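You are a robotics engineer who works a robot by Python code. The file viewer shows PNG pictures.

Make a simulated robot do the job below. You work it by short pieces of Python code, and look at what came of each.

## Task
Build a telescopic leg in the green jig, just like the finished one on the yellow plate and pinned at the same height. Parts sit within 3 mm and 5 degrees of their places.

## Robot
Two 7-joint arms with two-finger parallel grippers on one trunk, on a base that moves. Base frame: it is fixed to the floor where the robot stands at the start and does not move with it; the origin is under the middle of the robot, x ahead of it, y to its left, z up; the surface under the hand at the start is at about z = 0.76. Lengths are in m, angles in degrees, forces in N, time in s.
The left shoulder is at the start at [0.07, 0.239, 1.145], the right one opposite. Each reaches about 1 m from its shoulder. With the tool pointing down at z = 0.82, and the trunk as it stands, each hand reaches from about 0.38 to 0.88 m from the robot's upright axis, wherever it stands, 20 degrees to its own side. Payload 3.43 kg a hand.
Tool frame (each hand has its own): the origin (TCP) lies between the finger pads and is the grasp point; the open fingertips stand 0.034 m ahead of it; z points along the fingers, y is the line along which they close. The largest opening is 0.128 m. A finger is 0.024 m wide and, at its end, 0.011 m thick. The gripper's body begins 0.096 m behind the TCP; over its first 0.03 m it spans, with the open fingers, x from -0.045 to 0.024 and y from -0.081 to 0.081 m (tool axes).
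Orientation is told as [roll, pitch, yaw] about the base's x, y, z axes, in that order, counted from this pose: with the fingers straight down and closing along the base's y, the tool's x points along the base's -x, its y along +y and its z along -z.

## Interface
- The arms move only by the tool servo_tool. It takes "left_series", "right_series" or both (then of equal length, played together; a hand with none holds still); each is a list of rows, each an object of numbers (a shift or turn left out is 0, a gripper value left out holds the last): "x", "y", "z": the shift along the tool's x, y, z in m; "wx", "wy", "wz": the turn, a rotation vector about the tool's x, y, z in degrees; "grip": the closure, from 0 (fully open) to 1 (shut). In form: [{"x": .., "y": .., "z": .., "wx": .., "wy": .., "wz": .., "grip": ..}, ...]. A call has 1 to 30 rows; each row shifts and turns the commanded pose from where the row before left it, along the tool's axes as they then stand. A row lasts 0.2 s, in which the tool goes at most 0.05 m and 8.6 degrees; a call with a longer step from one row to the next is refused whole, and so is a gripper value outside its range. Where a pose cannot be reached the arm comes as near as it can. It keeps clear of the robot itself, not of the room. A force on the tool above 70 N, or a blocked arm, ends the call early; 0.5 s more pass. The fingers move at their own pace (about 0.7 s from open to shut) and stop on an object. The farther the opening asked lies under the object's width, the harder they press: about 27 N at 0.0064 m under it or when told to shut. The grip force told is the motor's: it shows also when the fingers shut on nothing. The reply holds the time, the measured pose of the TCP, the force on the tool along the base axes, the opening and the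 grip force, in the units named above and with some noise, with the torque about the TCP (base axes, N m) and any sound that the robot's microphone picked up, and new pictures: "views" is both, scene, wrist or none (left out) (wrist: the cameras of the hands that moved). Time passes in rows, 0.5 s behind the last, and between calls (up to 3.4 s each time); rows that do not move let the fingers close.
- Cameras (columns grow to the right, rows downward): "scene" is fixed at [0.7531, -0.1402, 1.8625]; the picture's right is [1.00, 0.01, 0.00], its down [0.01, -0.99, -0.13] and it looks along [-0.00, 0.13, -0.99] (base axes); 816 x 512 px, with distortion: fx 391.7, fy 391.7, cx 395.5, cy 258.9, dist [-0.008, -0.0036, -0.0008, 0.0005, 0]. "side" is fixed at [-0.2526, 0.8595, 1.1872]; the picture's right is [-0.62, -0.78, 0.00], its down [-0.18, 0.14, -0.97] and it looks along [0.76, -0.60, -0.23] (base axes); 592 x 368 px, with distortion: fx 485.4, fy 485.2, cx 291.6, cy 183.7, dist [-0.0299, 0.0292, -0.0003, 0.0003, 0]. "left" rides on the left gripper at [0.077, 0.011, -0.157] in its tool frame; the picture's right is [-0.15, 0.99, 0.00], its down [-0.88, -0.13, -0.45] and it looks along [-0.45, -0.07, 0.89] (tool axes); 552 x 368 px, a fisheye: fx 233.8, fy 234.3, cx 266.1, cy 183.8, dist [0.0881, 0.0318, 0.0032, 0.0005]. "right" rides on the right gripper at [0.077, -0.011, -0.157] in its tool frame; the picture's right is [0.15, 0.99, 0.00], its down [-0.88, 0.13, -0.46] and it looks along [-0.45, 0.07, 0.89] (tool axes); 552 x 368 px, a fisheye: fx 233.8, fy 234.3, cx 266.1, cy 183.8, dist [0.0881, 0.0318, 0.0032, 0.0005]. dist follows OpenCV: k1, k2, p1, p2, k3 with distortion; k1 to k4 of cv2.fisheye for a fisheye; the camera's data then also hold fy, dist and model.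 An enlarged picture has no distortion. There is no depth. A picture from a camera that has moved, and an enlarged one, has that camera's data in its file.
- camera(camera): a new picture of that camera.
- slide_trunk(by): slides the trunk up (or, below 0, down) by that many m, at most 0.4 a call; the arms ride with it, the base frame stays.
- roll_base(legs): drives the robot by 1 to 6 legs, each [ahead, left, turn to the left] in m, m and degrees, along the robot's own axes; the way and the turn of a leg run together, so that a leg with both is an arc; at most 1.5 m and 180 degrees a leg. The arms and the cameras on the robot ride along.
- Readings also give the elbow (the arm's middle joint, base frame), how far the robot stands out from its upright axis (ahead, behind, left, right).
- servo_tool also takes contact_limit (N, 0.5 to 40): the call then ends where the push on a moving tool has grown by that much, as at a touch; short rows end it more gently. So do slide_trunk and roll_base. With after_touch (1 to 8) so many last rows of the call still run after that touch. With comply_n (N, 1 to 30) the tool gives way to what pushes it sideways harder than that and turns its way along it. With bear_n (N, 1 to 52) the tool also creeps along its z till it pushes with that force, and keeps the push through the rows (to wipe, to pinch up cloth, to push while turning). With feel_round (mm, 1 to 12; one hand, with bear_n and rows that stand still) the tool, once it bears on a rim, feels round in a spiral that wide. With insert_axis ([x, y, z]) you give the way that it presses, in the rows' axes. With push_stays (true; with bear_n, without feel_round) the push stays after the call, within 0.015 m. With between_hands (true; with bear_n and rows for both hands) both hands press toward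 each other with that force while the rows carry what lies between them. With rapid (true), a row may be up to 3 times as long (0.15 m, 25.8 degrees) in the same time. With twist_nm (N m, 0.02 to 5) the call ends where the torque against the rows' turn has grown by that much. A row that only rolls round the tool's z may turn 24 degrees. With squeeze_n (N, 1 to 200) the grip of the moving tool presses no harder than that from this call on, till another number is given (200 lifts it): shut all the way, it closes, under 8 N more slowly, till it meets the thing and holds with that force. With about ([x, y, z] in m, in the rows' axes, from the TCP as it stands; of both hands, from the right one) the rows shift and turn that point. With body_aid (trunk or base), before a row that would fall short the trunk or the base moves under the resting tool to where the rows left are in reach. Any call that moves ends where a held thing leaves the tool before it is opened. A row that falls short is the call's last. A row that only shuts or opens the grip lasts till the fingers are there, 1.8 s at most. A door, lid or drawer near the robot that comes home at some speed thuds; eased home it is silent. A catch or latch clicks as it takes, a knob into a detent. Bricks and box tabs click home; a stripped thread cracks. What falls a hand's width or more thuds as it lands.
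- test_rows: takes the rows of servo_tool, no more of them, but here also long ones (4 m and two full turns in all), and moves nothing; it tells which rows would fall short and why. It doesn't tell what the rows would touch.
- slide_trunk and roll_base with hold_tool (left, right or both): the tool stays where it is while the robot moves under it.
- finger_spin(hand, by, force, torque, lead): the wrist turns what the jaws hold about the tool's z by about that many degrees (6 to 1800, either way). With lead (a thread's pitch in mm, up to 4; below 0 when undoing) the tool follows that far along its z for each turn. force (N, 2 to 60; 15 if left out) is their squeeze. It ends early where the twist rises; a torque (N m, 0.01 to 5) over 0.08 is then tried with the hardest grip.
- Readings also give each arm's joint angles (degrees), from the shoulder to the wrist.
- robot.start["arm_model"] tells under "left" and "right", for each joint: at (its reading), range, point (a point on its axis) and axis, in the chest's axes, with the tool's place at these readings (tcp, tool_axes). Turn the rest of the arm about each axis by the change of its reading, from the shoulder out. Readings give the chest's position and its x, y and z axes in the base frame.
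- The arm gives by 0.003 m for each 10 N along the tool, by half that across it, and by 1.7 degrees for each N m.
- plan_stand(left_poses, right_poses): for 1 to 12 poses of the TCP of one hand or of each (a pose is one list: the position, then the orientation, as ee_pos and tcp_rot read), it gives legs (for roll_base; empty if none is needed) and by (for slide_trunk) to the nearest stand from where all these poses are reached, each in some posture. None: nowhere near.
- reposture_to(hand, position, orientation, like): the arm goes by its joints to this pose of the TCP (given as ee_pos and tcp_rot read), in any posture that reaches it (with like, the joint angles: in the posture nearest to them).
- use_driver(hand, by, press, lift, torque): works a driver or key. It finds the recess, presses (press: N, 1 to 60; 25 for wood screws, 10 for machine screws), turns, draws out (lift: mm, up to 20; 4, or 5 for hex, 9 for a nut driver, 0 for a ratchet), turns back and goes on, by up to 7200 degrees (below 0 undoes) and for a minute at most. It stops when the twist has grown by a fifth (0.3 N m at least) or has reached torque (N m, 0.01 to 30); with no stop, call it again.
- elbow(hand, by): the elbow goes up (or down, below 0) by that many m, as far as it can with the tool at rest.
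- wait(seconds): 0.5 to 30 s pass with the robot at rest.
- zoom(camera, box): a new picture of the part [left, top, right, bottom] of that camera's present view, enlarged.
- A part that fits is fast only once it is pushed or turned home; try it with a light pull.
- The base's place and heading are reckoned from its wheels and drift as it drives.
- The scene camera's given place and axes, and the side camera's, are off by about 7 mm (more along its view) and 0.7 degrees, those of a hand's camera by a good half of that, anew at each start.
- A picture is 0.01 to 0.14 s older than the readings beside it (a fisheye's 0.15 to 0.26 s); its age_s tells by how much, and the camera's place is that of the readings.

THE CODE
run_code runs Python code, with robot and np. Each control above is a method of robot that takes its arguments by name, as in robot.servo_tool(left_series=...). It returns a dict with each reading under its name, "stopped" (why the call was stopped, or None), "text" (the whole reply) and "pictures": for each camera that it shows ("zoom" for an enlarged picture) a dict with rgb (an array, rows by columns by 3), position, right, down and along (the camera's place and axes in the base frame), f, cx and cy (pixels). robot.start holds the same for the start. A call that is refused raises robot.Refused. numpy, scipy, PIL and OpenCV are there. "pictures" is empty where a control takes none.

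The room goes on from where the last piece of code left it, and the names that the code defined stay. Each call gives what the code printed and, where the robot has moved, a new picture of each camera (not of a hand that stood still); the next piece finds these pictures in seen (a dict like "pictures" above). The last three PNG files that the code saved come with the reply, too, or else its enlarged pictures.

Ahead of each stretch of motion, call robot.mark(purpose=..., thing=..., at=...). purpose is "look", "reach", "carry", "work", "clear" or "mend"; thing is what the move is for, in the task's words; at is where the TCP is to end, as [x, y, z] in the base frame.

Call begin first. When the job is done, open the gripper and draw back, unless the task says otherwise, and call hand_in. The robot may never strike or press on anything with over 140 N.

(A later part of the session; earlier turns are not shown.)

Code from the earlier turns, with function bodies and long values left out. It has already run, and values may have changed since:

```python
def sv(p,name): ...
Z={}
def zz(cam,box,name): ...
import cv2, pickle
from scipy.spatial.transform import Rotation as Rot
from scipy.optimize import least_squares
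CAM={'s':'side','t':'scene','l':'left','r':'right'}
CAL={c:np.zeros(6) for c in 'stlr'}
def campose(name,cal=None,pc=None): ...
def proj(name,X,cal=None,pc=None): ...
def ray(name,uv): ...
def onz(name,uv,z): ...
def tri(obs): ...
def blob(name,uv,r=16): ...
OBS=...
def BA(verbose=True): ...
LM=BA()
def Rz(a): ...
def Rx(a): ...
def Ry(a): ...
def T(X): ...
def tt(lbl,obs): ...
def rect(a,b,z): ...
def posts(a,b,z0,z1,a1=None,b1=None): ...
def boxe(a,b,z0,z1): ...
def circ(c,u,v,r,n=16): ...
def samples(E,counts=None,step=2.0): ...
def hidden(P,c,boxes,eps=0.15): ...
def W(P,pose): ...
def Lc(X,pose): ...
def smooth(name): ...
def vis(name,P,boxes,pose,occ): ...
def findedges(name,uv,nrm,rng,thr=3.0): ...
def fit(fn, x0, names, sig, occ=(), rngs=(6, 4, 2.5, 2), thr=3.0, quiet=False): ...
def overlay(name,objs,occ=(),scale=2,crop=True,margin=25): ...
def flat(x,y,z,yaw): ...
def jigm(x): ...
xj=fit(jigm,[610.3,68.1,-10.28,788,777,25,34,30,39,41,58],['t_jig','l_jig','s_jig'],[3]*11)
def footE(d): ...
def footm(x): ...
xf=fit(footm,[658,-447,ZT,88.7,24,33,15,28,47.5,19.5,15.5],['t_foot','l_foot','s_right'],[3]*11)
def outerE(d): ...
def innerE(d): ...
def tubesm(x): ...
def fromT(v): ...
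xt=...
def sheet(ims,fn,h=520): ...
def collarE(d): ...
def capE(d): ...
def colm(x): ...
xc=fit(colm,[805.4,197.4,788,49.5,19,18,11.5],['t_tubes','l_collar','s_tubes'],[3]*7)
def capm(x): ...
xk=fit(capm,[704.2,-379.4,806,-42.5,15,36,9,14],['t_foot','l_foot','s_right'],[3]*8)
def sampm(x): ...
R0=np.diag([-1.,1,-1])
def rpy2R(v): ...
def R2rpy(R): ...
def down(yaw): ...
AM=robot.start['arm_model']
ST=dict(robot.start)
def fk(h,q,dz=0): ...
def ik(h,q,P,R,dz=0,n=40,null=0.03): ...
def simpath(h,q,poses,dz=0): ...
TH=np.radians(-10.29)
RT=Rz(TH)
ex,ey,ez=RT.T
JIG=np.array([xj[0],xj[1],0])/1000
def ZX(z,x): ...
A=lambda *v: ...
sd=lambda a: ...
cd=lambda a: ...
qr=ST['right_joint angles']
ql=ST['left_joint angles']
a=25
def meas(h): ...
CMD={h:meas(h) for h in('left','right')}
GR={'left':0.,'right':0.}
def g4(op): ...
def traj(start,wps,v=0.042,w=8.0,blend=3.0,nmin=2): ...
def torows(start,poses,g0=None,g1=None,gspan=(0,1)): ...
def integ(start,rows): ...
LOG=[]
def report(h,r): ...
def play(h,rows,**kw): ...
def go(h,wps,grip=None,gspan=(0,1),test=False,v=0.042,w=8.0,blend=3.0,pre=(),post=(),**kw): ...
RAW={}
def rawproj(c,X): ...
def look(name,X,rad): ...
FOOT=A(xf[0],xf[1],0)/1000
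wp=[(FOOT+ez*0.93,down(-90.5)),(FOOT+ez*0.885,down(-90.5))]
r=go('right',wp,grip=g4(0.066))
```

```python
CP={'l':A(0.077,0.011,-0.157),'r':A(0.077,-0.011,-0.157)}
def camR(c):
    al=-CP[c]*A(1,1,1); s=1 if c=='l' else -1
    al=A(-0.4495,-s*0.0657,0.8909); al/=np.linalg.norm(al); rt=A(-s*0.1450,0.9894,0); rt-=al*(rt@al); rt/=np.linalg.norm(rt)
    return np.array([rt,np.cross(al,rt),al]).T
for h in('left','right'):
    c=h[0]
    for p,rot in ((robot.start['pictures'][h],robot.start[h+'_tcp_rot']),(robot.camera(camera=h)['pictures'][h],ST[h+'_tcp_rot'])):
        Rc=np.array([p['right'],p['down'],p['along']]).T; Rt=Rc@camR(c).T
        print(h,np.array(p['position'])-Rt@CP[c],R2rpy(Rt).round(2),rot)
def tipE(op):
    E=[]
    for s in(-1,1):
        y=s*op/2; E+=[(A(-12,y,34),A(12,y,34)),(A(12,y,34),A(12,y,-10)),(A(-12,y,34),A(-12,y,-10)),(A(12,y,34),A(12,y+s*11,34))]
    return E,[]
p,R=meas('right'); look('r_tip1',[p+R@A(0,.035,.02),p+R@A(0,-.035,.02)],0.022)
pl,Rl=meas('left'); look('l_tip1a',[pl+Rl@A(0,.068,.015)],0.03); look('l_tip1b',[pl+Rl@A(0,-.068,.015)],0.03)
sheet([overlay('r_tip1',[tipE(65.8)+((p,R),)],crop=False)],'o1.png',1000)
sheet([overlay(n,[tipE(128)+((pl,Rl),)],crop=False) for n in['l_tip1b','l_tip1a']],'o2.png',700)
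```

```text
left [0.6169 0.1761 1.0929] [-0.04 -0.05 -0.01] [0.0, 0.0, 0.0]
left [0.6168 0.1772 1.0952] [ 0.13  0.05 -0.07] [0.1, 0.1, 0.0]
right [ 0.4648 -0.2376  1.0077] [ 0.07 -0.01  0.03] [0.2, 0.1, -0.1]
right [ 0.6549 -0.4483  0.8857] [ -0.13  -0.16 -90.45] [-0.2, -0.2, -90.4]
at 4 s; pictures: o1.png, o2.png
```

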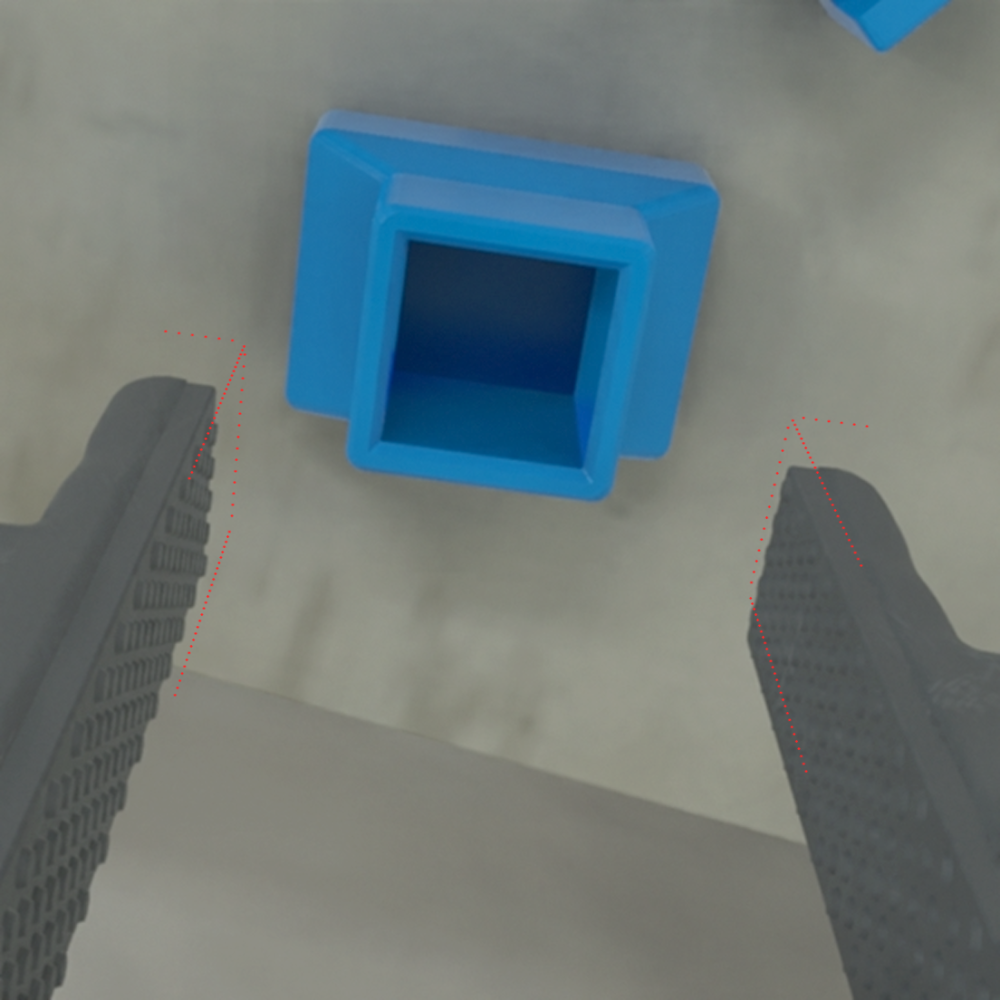

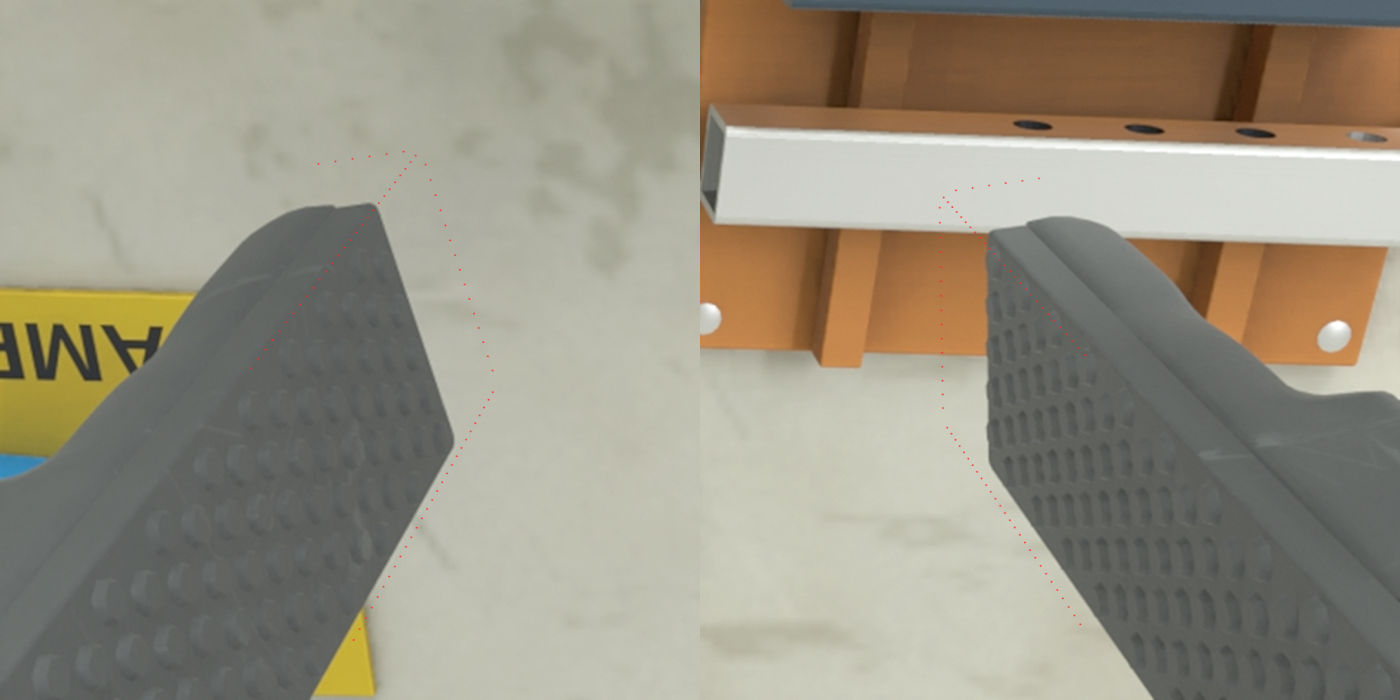

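```python
look('s_rtip1',[p+R@A(0,.035,.02),p+R@A(0,-.035,.02),FOOT+ez*.79],0.035)
look('s_ltip1',[pl+Rl@A(0,.068,.015),pl+Rl@A(0,-.068,.015)],0.03)
look('t_ltip1',[pl+Rl@A(0,-.068,.0)],0.05)
sheet([overlay('s_rtip1',[tipE(65.8)+((p,R),)]+footm(xf),crop=False)],'o1.png',746)
sheet([overlay('s_ltip1',[tipE(128)+((pl,Rl),)],crop=False)],'o2.png',746)
sheet([overlay('t_ltip1',[tipE(128)+((pl,Rl),)],crop=False)],'o3.png',746)
```

```text
at 4 s; pictures: o1.png, o2.png, o3.png
```

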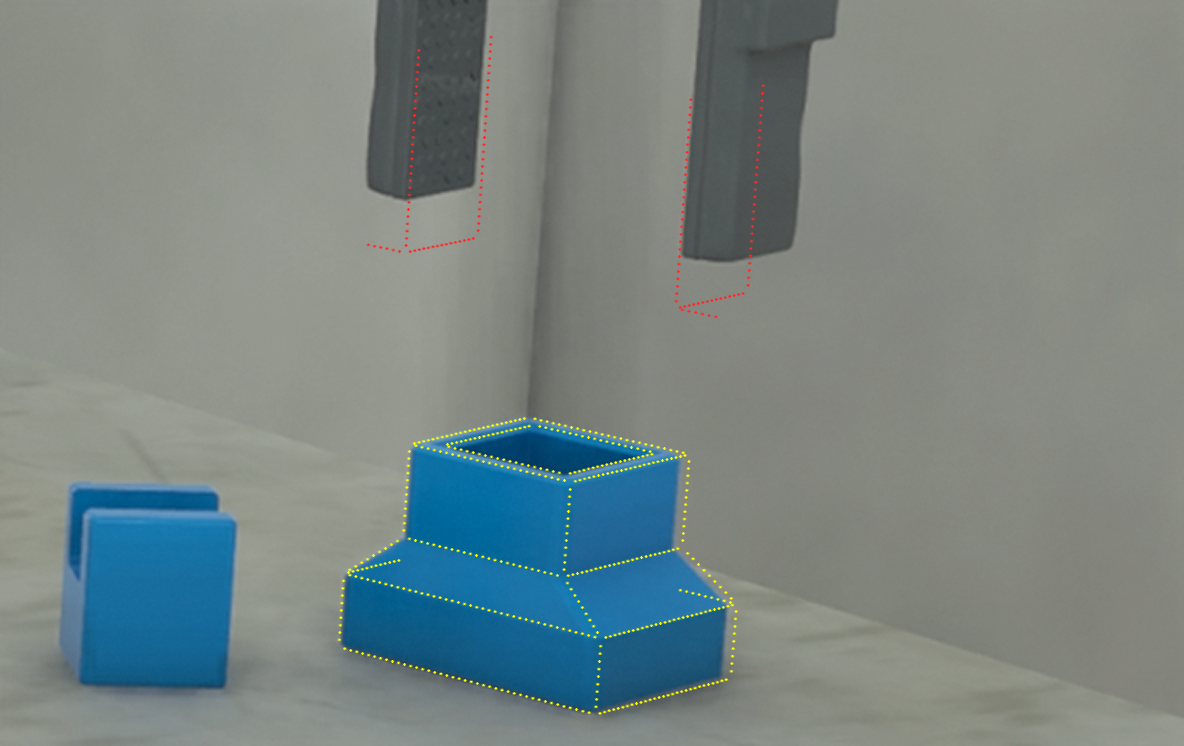

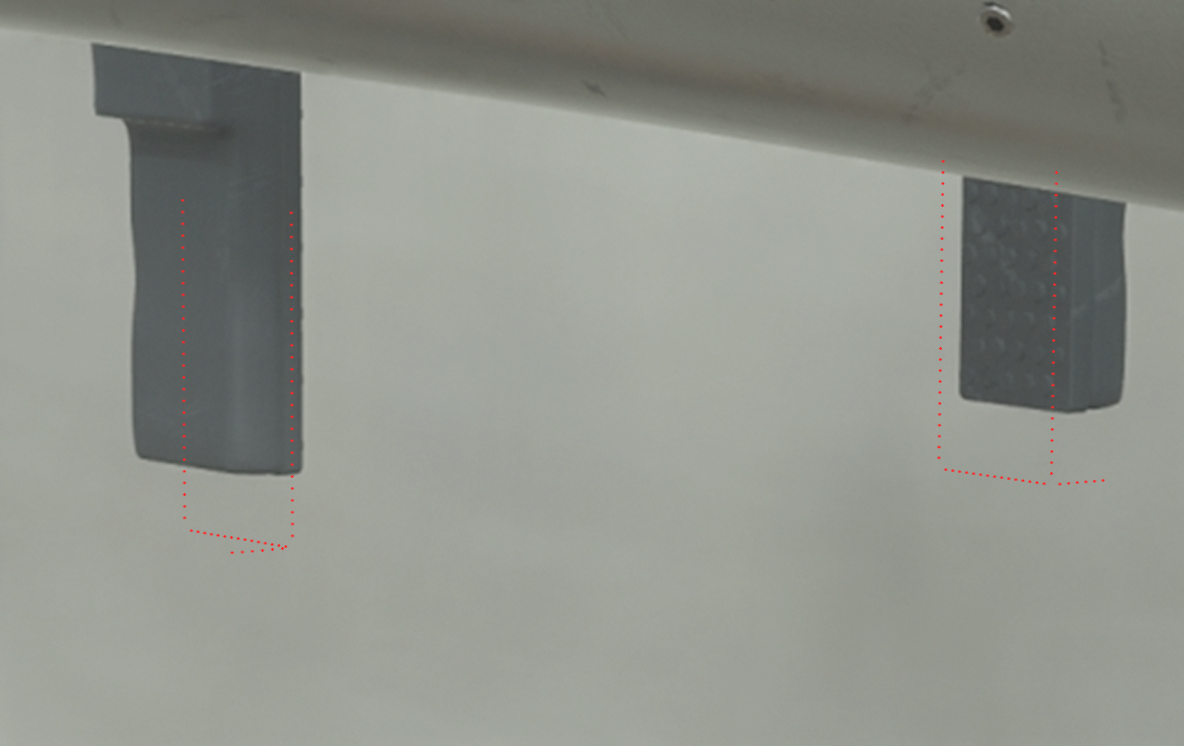

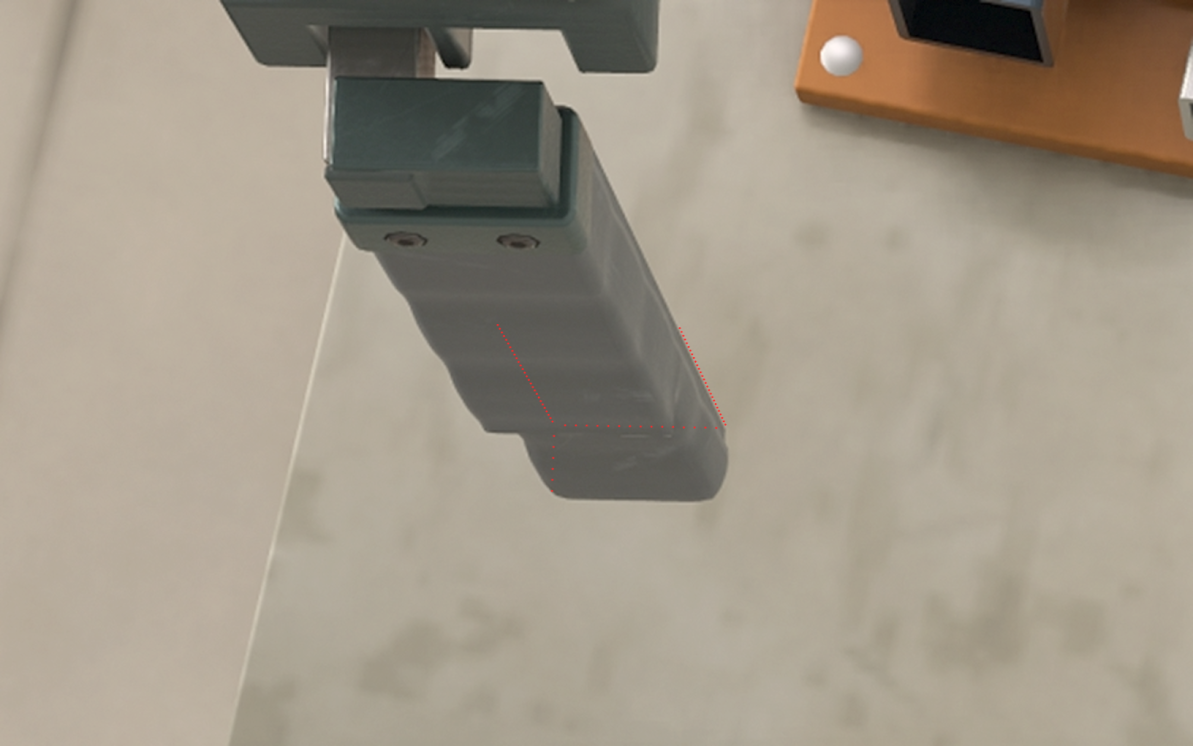

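```python
import time
TOOL={};TD={}
def toolfrom(c,p,st):
    Rc=np.array([p['right'],p['down'],p['along']]).T; u,s,vt=np.linalg.svd(Rc); Rt=u@vt@camR(c).T; h=CAM[c]
    p1=np.array(p['position'])-Rt@CP[c]; p2=np.array(st[h+'_ee_pos']); R2=rpy2R(st[h+'_tcp_rot'])
    return (p1+p2)/2,Rot.from_matrix([Rt,R2]).mean().as_matrix()
CR={c:camR(c) for c in 'lr'}
def rv2(v): return cv2.Rodrigues(np.asarray(v,float))[0]
def toolpose(g):
    p,R=TOOL[g]; d=TD.get(g)
    return (p,R) if d is None else (p+d[:3]/1000,rv2(np.radians(d[3:]))@R)
def campose(name,cal=None,pc=None):
    p=Z[name]; c=name[0]; d=CAL[c]
    if 'grp' in p:
        o,Rt=toolpose(p['grp']); o=o+Rt@CP[c]; R=Rt@CR[c]
    else:
        if '_R' not in p:
            u,s,vt=np.linalg.svd(np.array([p['right'],p['down'],p['along']]).T); p['_R']=u@vt
        o,R=np.array(p['position']),p['_R']
    return o+R@d[:3],R@rv2(d[3:])
def look(name,X,rad,grp=None):
    c=name[0]; X=np.atleast_2d(X); P=np.vstack([X+d*rad for d in np.r_[np.eye(3),-np.eye(3)]])
    uv=rawproj(c,P); H,Wd=RAW[c]['rgb'].shape[:2]
    lo=np.clip(uv.min(0),0,[Wd-12,H-12]);hi=np.clip(uv.max(0),lo+11,[Wd-1,H-1])
    p=robot.zoom(camera=CAM[c],box=[int(lo[0]),int(lo[1]),int(hi[0])+1,int(hi[1])+1])['pictures']['zoom']; Z[name]=p
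    if c in 'lr':
        if grp not in TOOL: TOOL[grp]=toolfrom(c,p,ST); CMDAT[grp]=CMD[CAM[c]]
        p['grp']=grp
    return np.asarray(p['rgb'])
CMDAT={'r1':CMD['right']}
a_=toolfrom('l',Z['l_jig'],robot.start);b_=toolfrom('l',Z['l_tip1a'],ST)
TOOL['l0']=((a_[0]+b_[0])/2,Rot.from_matrix([a_[1],b_[1]]).mean().as_matrix())
TOOL['r0']=toolfrom('r',Z['r_jig'],robot.start);TOOL['r1']=toolfrom('r',Z['r_foot1'],ST)
for n in Z:
    if n.endswith('_raw'): continue
    if n[0]=='l': Z[n]['grp']='l0'
    if n[0]=='r': Z[n]['grp']='r1' if n.endswith('1') else 'r0'
def ds(uv,s): return (np.array(uv,float)+0.5)/s-0.5
TIP=[('r_tip1','r1',65.8,1,-1,ds((215,387),1.8116)),('r_tip1','r1',65.8,1,1,ds((789,466),1.8116)),('r_tip1','r1',65.8,-1,1,ds((749,636),1.8116)),
('l_tip1b','l0',128,1,-1,ds((377,203),1.268)),('l_tip1b','l0',128,-1,-1,ds((455,443),1.268)),('l_tip1a','l0',128,1,1,ds((287,231),1.268)),('l_tip1a','l0',128,-1,1,ds((289,463),1.268)),
('r_jig','r0',128,1,1,A(88,173)),('r_jig','r0',128,-1,1,A(60,265)),
('s_rtip1','r1',65.8,1,1,ds((408,199),2)),('s_rtip1','r1',65.8,-1,1,ds((474,186),2)),('s_rtip1','r1',65.8,1,-1,ds((682,257),2)),
('s_ltip1','l0',128,1,1,ds((302,473),2)),('s_ltip1','l0',128,1,-1,ds((1072,412),2)),('s_ltip1','l0',128,-1,-1,ds((960,399),2))]
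for k,uv in zip(['F1','F2','F3','F4'],[(408,240),(620,269),(586,468),(381,441)]): OBS[k]['r_tip1']=ds(uv,1.8116)
OBS['FS']={n:proj(n,W(A(0,0,45.5),flat(*xf[:4]))) for n in['t_foot','l_foot','s_right']}
def BA2(quiet=False):
    keys=list(OBS); X0=np.array([tri(OBS[k]) for k in keys])*1000; G=[g for g in TOOL if any(t[1]==g for t in TIP) or any(Z[n].get('grp')==g for k in keys for n in OBS[k])]
    def setx(x):
        for i,c in enumerate('stlr'): CAL[c]=np.r_[x[6*i:6*i+3]/1000,np.radians(x[6*i+3:6*i+6])]
        for i,g in enumerate(G): TD[g]=x[27+6*i:33+6*i]
        return x[24:27],x[27+6*len(G):].reshape(-1,3)
    def res(x):
        (zt,dy,wx),X=setx(x); r=[]
        for k,P in zip(keys,X):
            for n,uv in OBS[k].items(): r+=list((proj(n,P/1000)-uv)/0.6)
        for n,g,op,sx,sy,uv in TIP: r+=list((proj(n,W(A(sx*wx,sy*(op/2+dy),zt),toolpose(g)))-uv)/1.2)
        for i,c in enumerate('stlr'):
            s=1 if c in 'st' else 0.5
            r+=list(x[6*i:6*i+3]/(A(4,4,8)*s))+list(x[6*i+3:6*i+6]/(0.45*s))
        for g in G: r+=list(TD[g]/A(.9,.9,.9,.08,.08,.08))
        zs=A(*[X[keys.index(k)][2] for k in keys if k[0] in 'RJP' and len(k)==2]); r+=list((zs-np.mean(zs))/0.2)
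        zf=A(*[X[keys.index(k)][2] for k in ['F1','F2','F3','F4']]); r+=list((zf-np.mean(zf))/0.2)
        r+=[dy/0.5,(wx-11.7)/0.3]
        return np.array(r)
    x0=np.r_[np.concatenate([np.r_[CAL[c][:3]*1000,np.degrees(CAL[c][3:])] for c in 'stlr']),23,0,12,np.zeros(6*len(G)),X0.ravel()]
    s=least_squares(res,x0,loss='soft_l1',f_scale=2); tp,X=setx(s.x)
    print('tip',tp,'rms',np.sqrt(np.mean(s.fun**2)))
    for i,c in enumerate('stlr'): print(c,s.x[6*i:6*i+6].round(2))
    for g in G: print(g,TD[g].round(2),toolpose(g)[0],R2rpy(toolpose(g)[1]).round(2),((toolpose(g)[0]-CMDAT[g][0])*1000).round(1) if g in CMDAT else '')
    if not quiet:
        for k,P in zip(keys,X): print(k,P.round(1),{n:np.round(proj(n,P/1000)-uv,1).tolist() for n,uv in OBS[k].items()})
        for n,g,op,sx,sy,uv in TIP: print(n,(proj(n,W(A(sx*tp[2],sy*(op/2+tp[1]),tp[0]),toolpose(g)))-uv).round(1))
    return dict(zip(keys,X/1000))
LM0=LM; LM=BA2()
```

```text
tip [24.779   0.9108 11.6614] rms 0.6238953207735164
s [ 0.58 -4.5  -7.99  0.1   0.62 -0.43]
t [ 2.09  3.57 14.43 -0.46  0.6  -0.34]
l [ 2.29 -2.13 -0.13 -0.12  0.56  0.29]
r [-0.43 -0.74 -4.43  0.16 -0.05  0.14]
l0 [-0.25 -0.14 -0.2   0.03 -0.04  0.02] [0.617  0.1766 1.0939] [ 0.08 -0.01 -0.  ] 
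r0 [-0.3   0.53 -0.13  0.01  0.02 -0.01] [ 0.4652 -0.2367  1.0081] [ 0.14  0.07 -0.05] 
r1 [ 0.51 -0.23  0.27 -0.01 -0.01 -0.02] [ 0.6555 -0.4481  0.887 ] [ -0.15  -0.19 -90.44] [-2.4 -0.5  2. ]
RA [630.6 430.3 776.8] {'t_tubes': [0.2, 0.2], 'l_tubes': [0.1, 0.0], 's_tubes': [-0.0, -0.2], 'r_tubes': [0.1, -0.3]}
RB [602.8 278.5 776.9] {'t_tubes': [-0.1, 0.3], 'l_tubes': [0.1, -0.4], 's_tubes': [-0.1, 0.2], 'r_tubes': [-0.2, 0.8]}
RC [753.  408.1 776.9] {'t_tubes': [0.1, -0.2], 'l_tubes': [-0.1, -0.1], 'r_tubes': [-0.0, -0.0]}
RD [725.4 256.3 776.9] {'t_tubes': [0.1, -0.1], 'l_tubes': [-0.0, -0.0], 'r_tubes': [-0.1, -0.1]}
JA [584.  127.4 776.9] {'t_jig': [-0.1, 0.0], 'l_jig': [0.1, 0.2], 's_jig': [-0.1, -0.2], 'r_jig': [0.0, -0.3]}
JB [565.7  26.9 776.9] {'t_jig': [-0.2, 0.1], 'l_jig': [0.1, 0.2], 's_jig': [0.1, 0.1], 'r_jig': [0.0, 0.1]}
JC [650.9 115.3 776.8] {'t_jig': [0.0, -0.0], 'l_jig': [0.1, -0.1], 's_jig': [0.1, -0.2]}
JD [632.7  14.6 776.9] {'t_jig': [-0.1, 0.1], 'l_jig': [0.1, 0.1]}
PA [532.7 -43.2 776.9] {'t_jig': [-0.1, -0.1], 'l_jig': [0.0, 0.5], 's_jig': [0.3, -0.1], 'r_jig': [0.1, -0.2]}
PB [524.1 -90.5 776.9] {'t_jig': [-0.1, 0.1], 'l_jig': [0.0, 0.2], 's_jig': [0.1, 0.2], 'r_jig': [0.1, 0.1]}
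PC [560.3 -48.3 776.9] {'t_jig': [-0.1, 0.0], 'l_jig': [0.2, 0.2], 's_jig': [0.2, 0.1]}
PD [551.8 -95.6 776.9] {'t_jig': [0.1, -0.0], 'r_jig': [0.0, -0.1]}
S1 [736.4 -39.  770.2] {'t_sample': [0.3, -0.3], 's_sample_bot': [0.5, 0.0]}
S2 [844.  -58.4 770.1] {'t_sample': [-0.1, 0.1], 's_sample_bot': [-0.2, -0.0]}
S3 [ 713.4 -166.   770.1] {'t_sample': [0.1, 0.0], 's_sample_bot': [-0.2, -0.0], 'l_jig': [-0.3, -0.3]}
F1 [ 640.6 -428.6  814.1] {'t_foot': [0.7, 1.4], 'l_foot': [0.8, 0.3], 'r_tip1': [-1.1, -0.5]}
F2 [ 671.3 -428.8  814. ] {'t_foot': [-0.6, -0.2], 'l_foot': [-0.1, -1.3], 'r_tip1': [1.1, 0.3]}
F3 [ 671.1 -459.4  813.9] {'t_foot': [-0.3, -1.0], 'l_foot': [-0.1, 0.7], 'r_tip1': [-0.1, 0.6]}
F4 [ 640.4 -459.   814. ] {'t_foot': [0.5, 0.0], 'l_foot': [-0.5, -0.4], 'r_tip1': [0.1, -0.2]}
FS [ 655.7 -444.3  814.3] {'t_foot': [-0.2, 0.1], 'l_foot': [-0.1, 0.2], 's_right': [-0.5, 0.4]}
r_tip1 [1.  0.4]
r_tip1 [-0.1 -0.3]
r_tip1 [-1.   1.4]
l_tip1b [-1.1  0.6]
l_tip1b [ 0.5 -1.3]
l_tip1a [0.5 0.1]
l_tip1a [-0.2  0.3]
r_jig [ 0.6 -1.5]
r_jig [-0.8 -0.5]
s_rtip1 [-1.   0.1]
s_rtip1 [ 1.  -0.5]
s_rtip1 [ 0.5 -0.4]
s_ltip1 [-0.4  0.3]
s_ltip1 [-0.9  0.5]
s_ltip1 [ 0.2 -0.7]
at 4 s; pictures: none, as the robot has not moved
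```

```python
ZT=768.6; sh=A(-2.1,3.0,-1)
xj=fit(jigm,xj+np.r_[sh[:2],0,-.5,-.5,np.zeros(6)],['t_jig','l_jig','s_jig'],[3]*11,rngs=(3,2,2))
xf=fit(footm,xf+np.r_[sh[:2],-1.6,np.zeros(8)],['t_foot','l_foot','s_right','r_foot1'],[3]*11,rngs=(5,3,2,2))
xk=fit(capm,xk+np.r_[sh[:2],-1.6,np.zeros(5)],['t_foot','l_foot','s_right','r_cap1'],[3]*8,rngs=(5,3,2,2))
xc=fit(colm,xc+np.r_[sh,np.zeros(4)],['t_tubes','l_collar','s_tubes'],[3]*7,rngs=(3,2,2))
xt=fit(tubesm,xt+np.r_[sh[:2],-.3,np.zeros(6),sh[:2],-.3,np.zeros(9)],['t_tubes','l_tubes','s_tubes','r_tubes'],[3]*21,rngs=(3,2,2))
JIG=A(xj[0],xj[1],0)/1000; TH=np.radians(xj[2]);RT=Rz(TH);ex,ey,ez=RT.T; YT=xj[2]
FOOT=A(xf[0],xf[1],0)/1000
CMD['right']=toolpose('r1')
robot.mark(purpose='reach',thing='blue foot',at=list(FOOT+ez*0.821))
r=go('right',[(FOOT+ez*0.855,down(xf[3]-180)),(FOOT+ez*0.835,down(xf[3]-180))],grip=g4(0.05),v=0.03,blend=2)
r=go('right',[(FOOT+ez*0.821,down(xf[3]-180))],v=0.005,blend=0.5,contact_limit=5)
look('r_foot2',FOOT+ez*0.795,0.05,'r2');look('s_foot2',FOOT+ez*0.80,0.06)
sheet([overlay('r_foot2',footm(xf),crop=False),overlay('s_foot2',footm(xf),crop=False)],'o1.png',600)
```

```text
fit [608.69  71.09 -10.29 787.88 776.36  23.17  32.69  29.71  38.83  41.4   58.73] sd [0.03 0.03 0.05 0.05 0.05 0.06 0.08 0.05 0.05 0.04 0.04] n 1722 med 0.46
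fit [ 655.66 -444.06  769.92   89.44   22.91   32.02   15.02   24.96   44.2    19.97   15.15] sd [0.02 0.02 0.1  0.05 0.03 0.03 0.11 0.13 0.11 0.02 0.03] n 1261 med 0.45
fit [ 701.83 -376.06  804.63  -42.3    14.75   34.68    8.46   15.06] sd [0.03 0.02 0.08 0.09 0.02 0.17 0.03 0.26] n 617 med 0.54
fit [803.27 200.27 787.88  38.31  18.86  18.    11.02] sd [0.05 0.04 0.08 0.15 0.03 0.18 0.06] n 480 med 0.43
fit [630.33 275.48 801.84 -10.27  14.87 150.23  12.77 110.08   4.   680.82 257.42 797.41 -10.56  10.77 166.35 179.17  12.46  70.52  25.09   3.94   8.77] sd [0.04 0.05 0.03 0.02 0.02 0.07 0.06 0.17 0.12 0.04 0.06 0.05 0.02 0.02 0.12 0.12 0.06 0.21 0.11 0.09 0.09] n 2902 med 0.39
right t 5.5 stop: None pos [ 0.6558 -0.4436  0.8346] T [ 138.3 -498.   834.6] rot [0.3, 0.0, -90.3] | meas-cmd(T) [ 0.1  0.5 -0.4] [ 0.05 -0.3   0.26]
   F(T) [ 0.6  0.  -0.6] M(T) [-0.01 -0.05  0.01] open 0.0501 gf 0.1 q [76.0, 54.7, -78.4, 83.3, -98.3, 88.6, -61.8] elbow [0.3365, -0.5715, 1.085] chest [0.0058, -0.0009, 1.1437]
    {"right joints allow a turn about the tool's z of": [230.0, -110.0]}
right t 6.8 stop: None pos [ 0.6562 -0.4437  0.821 ] T [ 138.7 -498.   821. ] rot [0.3, 0.0, -90.3] | meas-cmd(T) [0.5 0.5 0. ] [ 0.05 -0.3   0.26]
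   F(T) [-0.2 -0.  -1.3] M(T) [0.02 0.   0.  ] open 0.0501 gf 0.1 q [74.8, 54.4, -78.6, 82.6, -98.8, 87.3, -62.1] elbow [0.336, -0.5708, 1.0744] chest [0.0057, -0.0009, 1.1437]
    {"right joints allow a turn about the tool's z of": [230.0, -110.0]}
at 7 s; pictures: scene, right, side, o1.png
```

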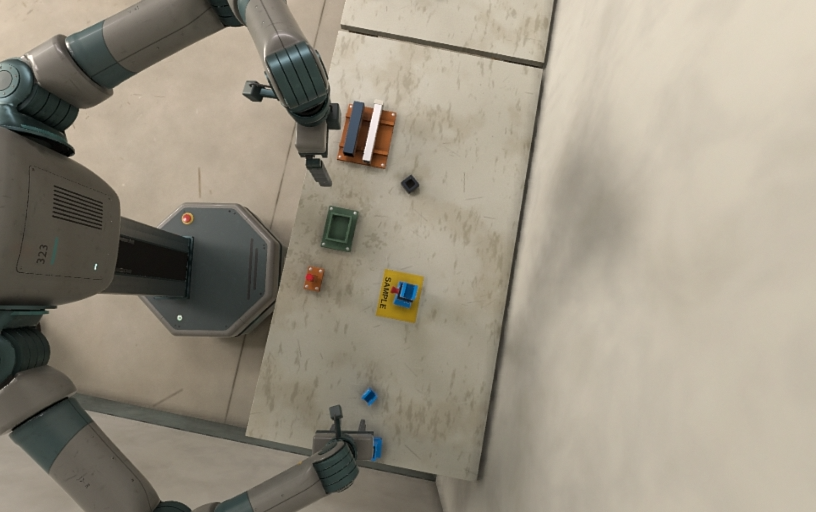

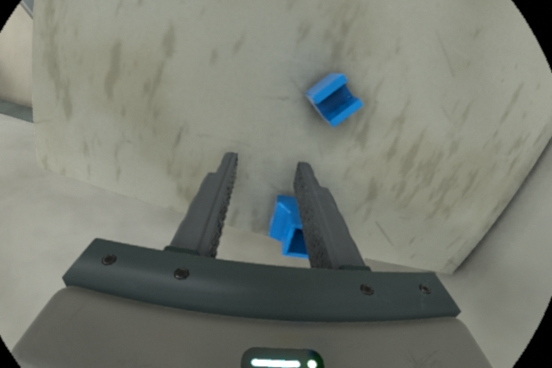

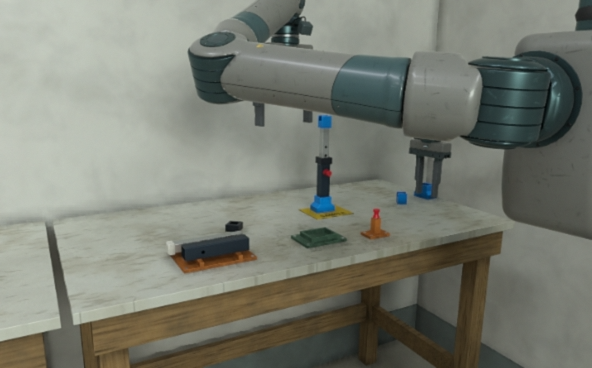

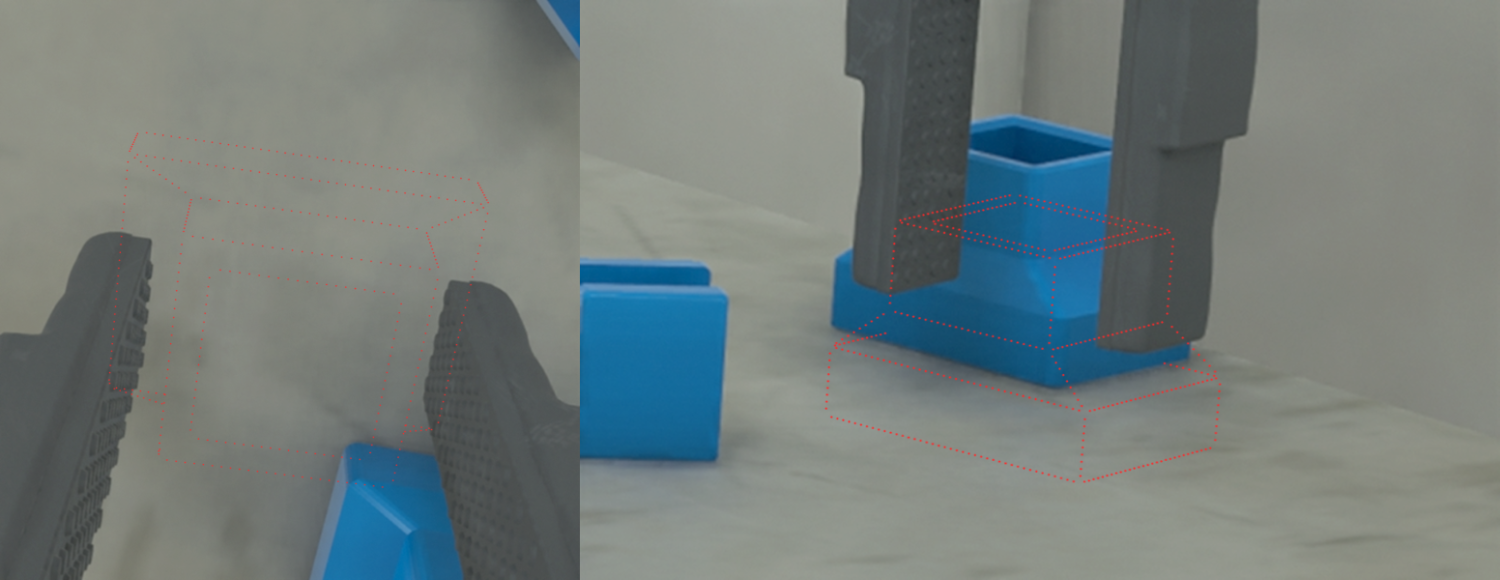

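```python
print(LOG[-2]['text']);print(LOG[-1]['text'])
g=onz('s_foot2',ds((1055-580,387),580/373),0.769); print('corner',g)
F2=g+A(0.032,-0.023,0);F2[2]=0
look('r_foot2',F2+ez*0.795,0.06,'r2');look('s_foot2',F2+ez*0.80,0.06);look('t_foot2',F2+ez*0.8,0.09)
x2=xf.copy();x2[:2]=F2[:2]*1000
sheet([overlay(n,footm(x2),crop=False) for n in['r_foot2','s_foot2']],'o1.png',600)
sheet([overlay('t_foot2',footm(x2)+capm(xk),crop=False)],'o2.png',800)
```

```text
time_s: 5.5
left_ee_pos: [0.6191, 0.1758, 1.0939]
left_tcp_rot: [0.1, 0.1, 0.0]
left_contact_force: [0.2, 0.6, 0.6]
left_torque: [-0.02, 0.0, -0.01]
left_opening: 0.1281
left_grip_force: 0.0
left_joint angles: [94.4, 31.1, -66.7, 93.1, 95.5, -115.3, 64.0]
left_elbow: [0.4517, 0.434, 1.1868]
right_ee_pos: [0.6558, -0.4436, 0.8346]
right_tcp_rot: [0.3, 0.0, -90.3]
right_contact_force: [0.6, -0.1, -0.6]
right_torque: [-0.02, -0.05, 0.01]
right_opening: 0.0501
right_grip_force: 0.1
right_joint angles: [76.0, 54.7, -78.4, 83.3, -98.3, 88.6, -61.8]
right_elbow: [0.3365, -0.5715, 1.085]
right joints allow a turn about the tool's z of: [230.0, -110.0]
trunk travel left (down, up): [-0.625, 0.315]
robot x, y, heading: [0.0009, 0.0026, 0.2]
stands out: [0.72, 0.299, 0.518, 0.648]
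chest position: [0.0058, -0.0009, 1.1437]
chest axes: [[1.0, 0.0, -0.0045], [0.0, 1.0, 0.0009], [0.0045, -0.0009, 1.0]]
time_s: 6.8
left_ee_pos: [0.6191, 0.1757, 1.0939]
left_tcp_rot: [0.1, 0.1, 0.0]
left_contact_force: [0.0, -0.4, 0.1]
left_torque: [0.0, 0.0, 0.01]
left_opening: 0.1281
left_grip_force: 0.0
left_joint angles: [94.4, 31.1, -66.7, 93.1, 95.5, -115.3, 64.0]
left_elbow: [0.4517, 0.434, 1.1868]
right_ee_pos: [0.6562, -0.4437, 0.821]
right_tcp_rot: [0.3, 0.0, -90.3]
right_contact_force: [-0.2, 0.0, -1.3]
right_torque: [0.02, 0.0, 0.0]
right_opening: 0.0501
right_grip_force: 0.1
right_joint angles: [74.8, 54.4, -78.6, 82.6, -98.8, 87.3, -62.1]
right_elbow: [0.336, -0.5708, 1.0744]
right joints allow a turn about the tool's z of: [230.0, -110.0]
trunk travel left (down, up): [-0.625, 0.315]
robot x, y, heading: [0.0009, 0.0026, 0.2]
stands out: [0.721, 0.299, 0.518, 0.646]
chest position: [0.0057, -0.0009, 1.1437]
chest axes: [[1.0, 0.0, -0.0045], [0.0, 1.0, 0.0009], [0.0045, -0.0009, 1.0]]
corner [ 0.6743 -0.4826  0.769 ]
at 7 s; pictures: o1.png, o2.png
```

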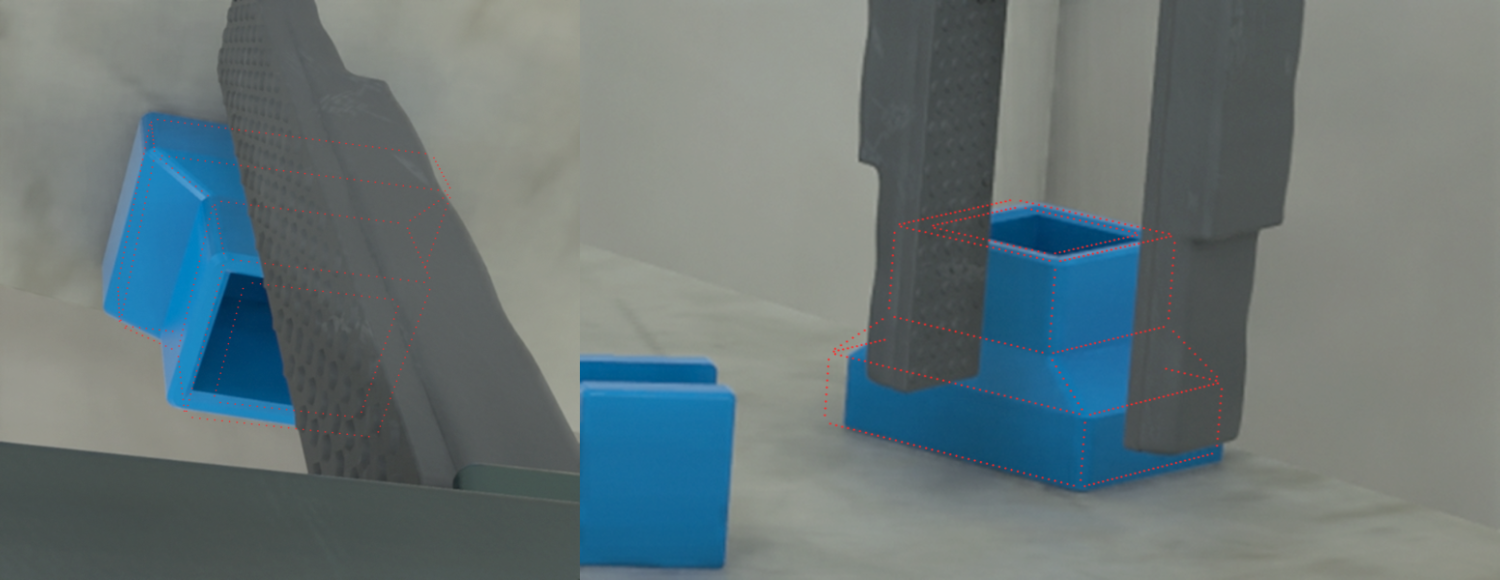

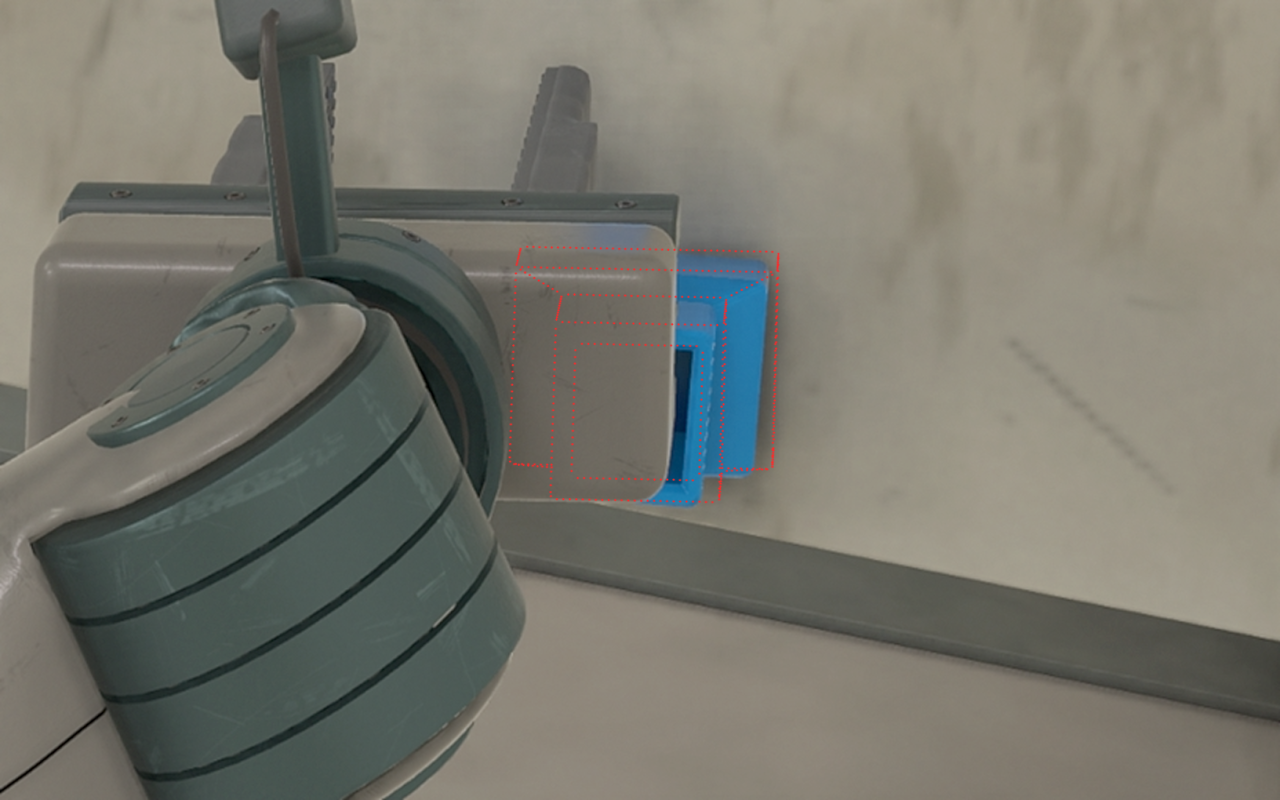

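```python
def gripocc(g,op):
    o=op/2
    return ([([-12.5,o,-96],[12.5,o+12,25]),([-12.5,-o-12,-96],[12.5,-o,25]),([-12.5,o,-96],[12.5,o+19,-20]),([-12.5,-o-19,-96],[12.5,-o,-20]),([-45,-72,-180],[24,72,-94])],toolpose(g) if isinstance(g,str) else g)
x2=xf.copy();x2[:4]=[702.3,-506.7,xf[2],86]
x2=fit(footm,x2,['r_foot2','s_foot2','t_foot2'],[3,3,.1,3]+[.01]*7,occ=[gripocc('r2',50)],rngs=(8,5,3,2))
sheet([overlay(n,footm(x2),occ=[gripocc('r2',50)]) for n in['r_foot2','s_foot2','t_foot2']],'o1.png',600)
print(TOOL['r2'][0],meas('right')[0])
p0=Z['s_sample_top']['rgb']; p1=robot.zoom(camera='side',box=[300,110,350,165])['pictures']['zoom']['rgb']
sheet([np.asarray(p0)[0:130,120:350],np.asarray(p1)[0:130,120:350]],'o2.png',420)
p=robot.camera(camera='left')['pictures']['left'];print(p['position'],p['along'])
```

```text
fit [ 702.93 -505.62  769.62   86.14   22.91   32.02   15.02   24.96   44.19   19.98   15.15] sd [0.03 0.06 0.04 0.09 0.01 0.01 0.01 0.01 0.01 0.01 0.01] n 368 med 0.51
[ 0.6556 -0.444   0.8199] [ 0.6562 -0.4437  0.821 ]
[0.54   0.1878 1.2522] [ 0.4487 -0.0642 -0.8913]
at 7 s; pictures: o1.png, o2.png
```

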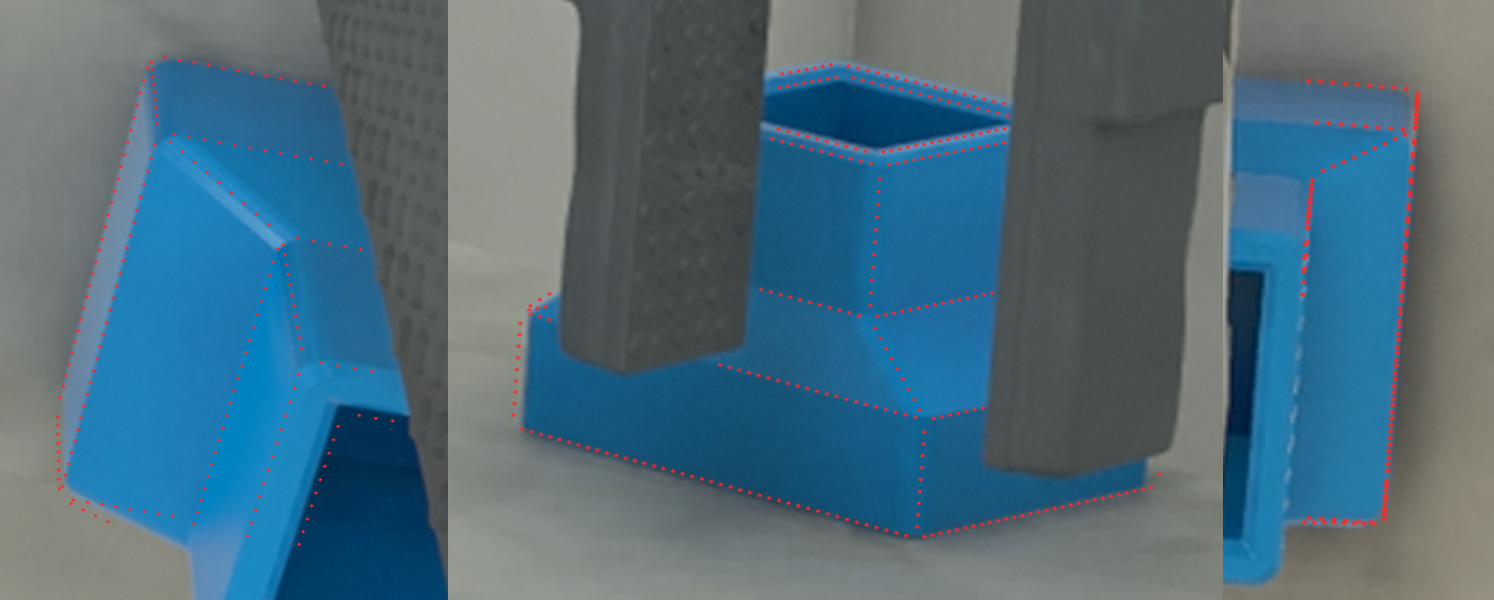

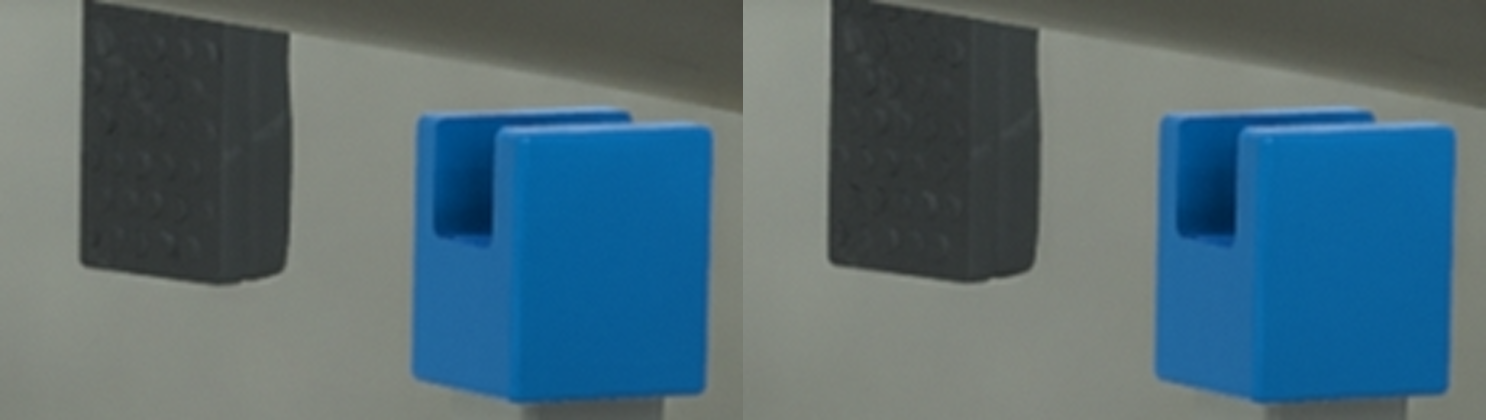

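```python
F2=A(x2[0],x2[1],0)/1000; Rg=down(x2[3]-180)
CMD['right']=(CMD['right'][0],Rot.from_matrix([CMD['right'][1],TOOL['r2'][1]]).mean().as_matrix())
robot.mark(purpose='mend',thing='blue foot',at=list(F2+ez*0.821))
r=go('right',[(FOOT+ez*0.875,Rg),(F2+ez*0.88,Rg),(F2+ez*0.85,Rg,0.018),(F2+ez*0.821,Rg,0.012)],grip=g4(0.060),gspan=(0,0.4),v=0.03,blend=2)
look('r_foot3',F2+ez*0.795,0.05,'r3');look('s_foot3',F2+ez*0.80,0.06)
sheet([overlay('r_foot3',footm(x2),crop=False),overlay('s_foot3',footm(x2),crop=False)],'o1.png',600)
```

```text
right t 9.4 stop: None pos [ 0.7018 -0.5042  0.8216] T [ 194.4 -549.4  821.6] rot [0.0, 0.0, -94.0] | meas-cmd(T) [-1.4  1.2  0.6] [-0.    0.   -0.14]
   F(T) [-0.4  0.2 -0.6] M(T) [0.   0.   0.02] open 0.0591 gf 0.0 q [76.3, 50.0, -77.6, 63.5, -98.7, 87.5, -73.2] elbow [0.3663, -0.5476, 1.0811] chest [0.0059, -0.0009, 1.1437]
    {"right joints allow a turn about the tool's z of": [250.0, -90.0]}
at 9 s; pictures: scene, right, side, o1.png
```

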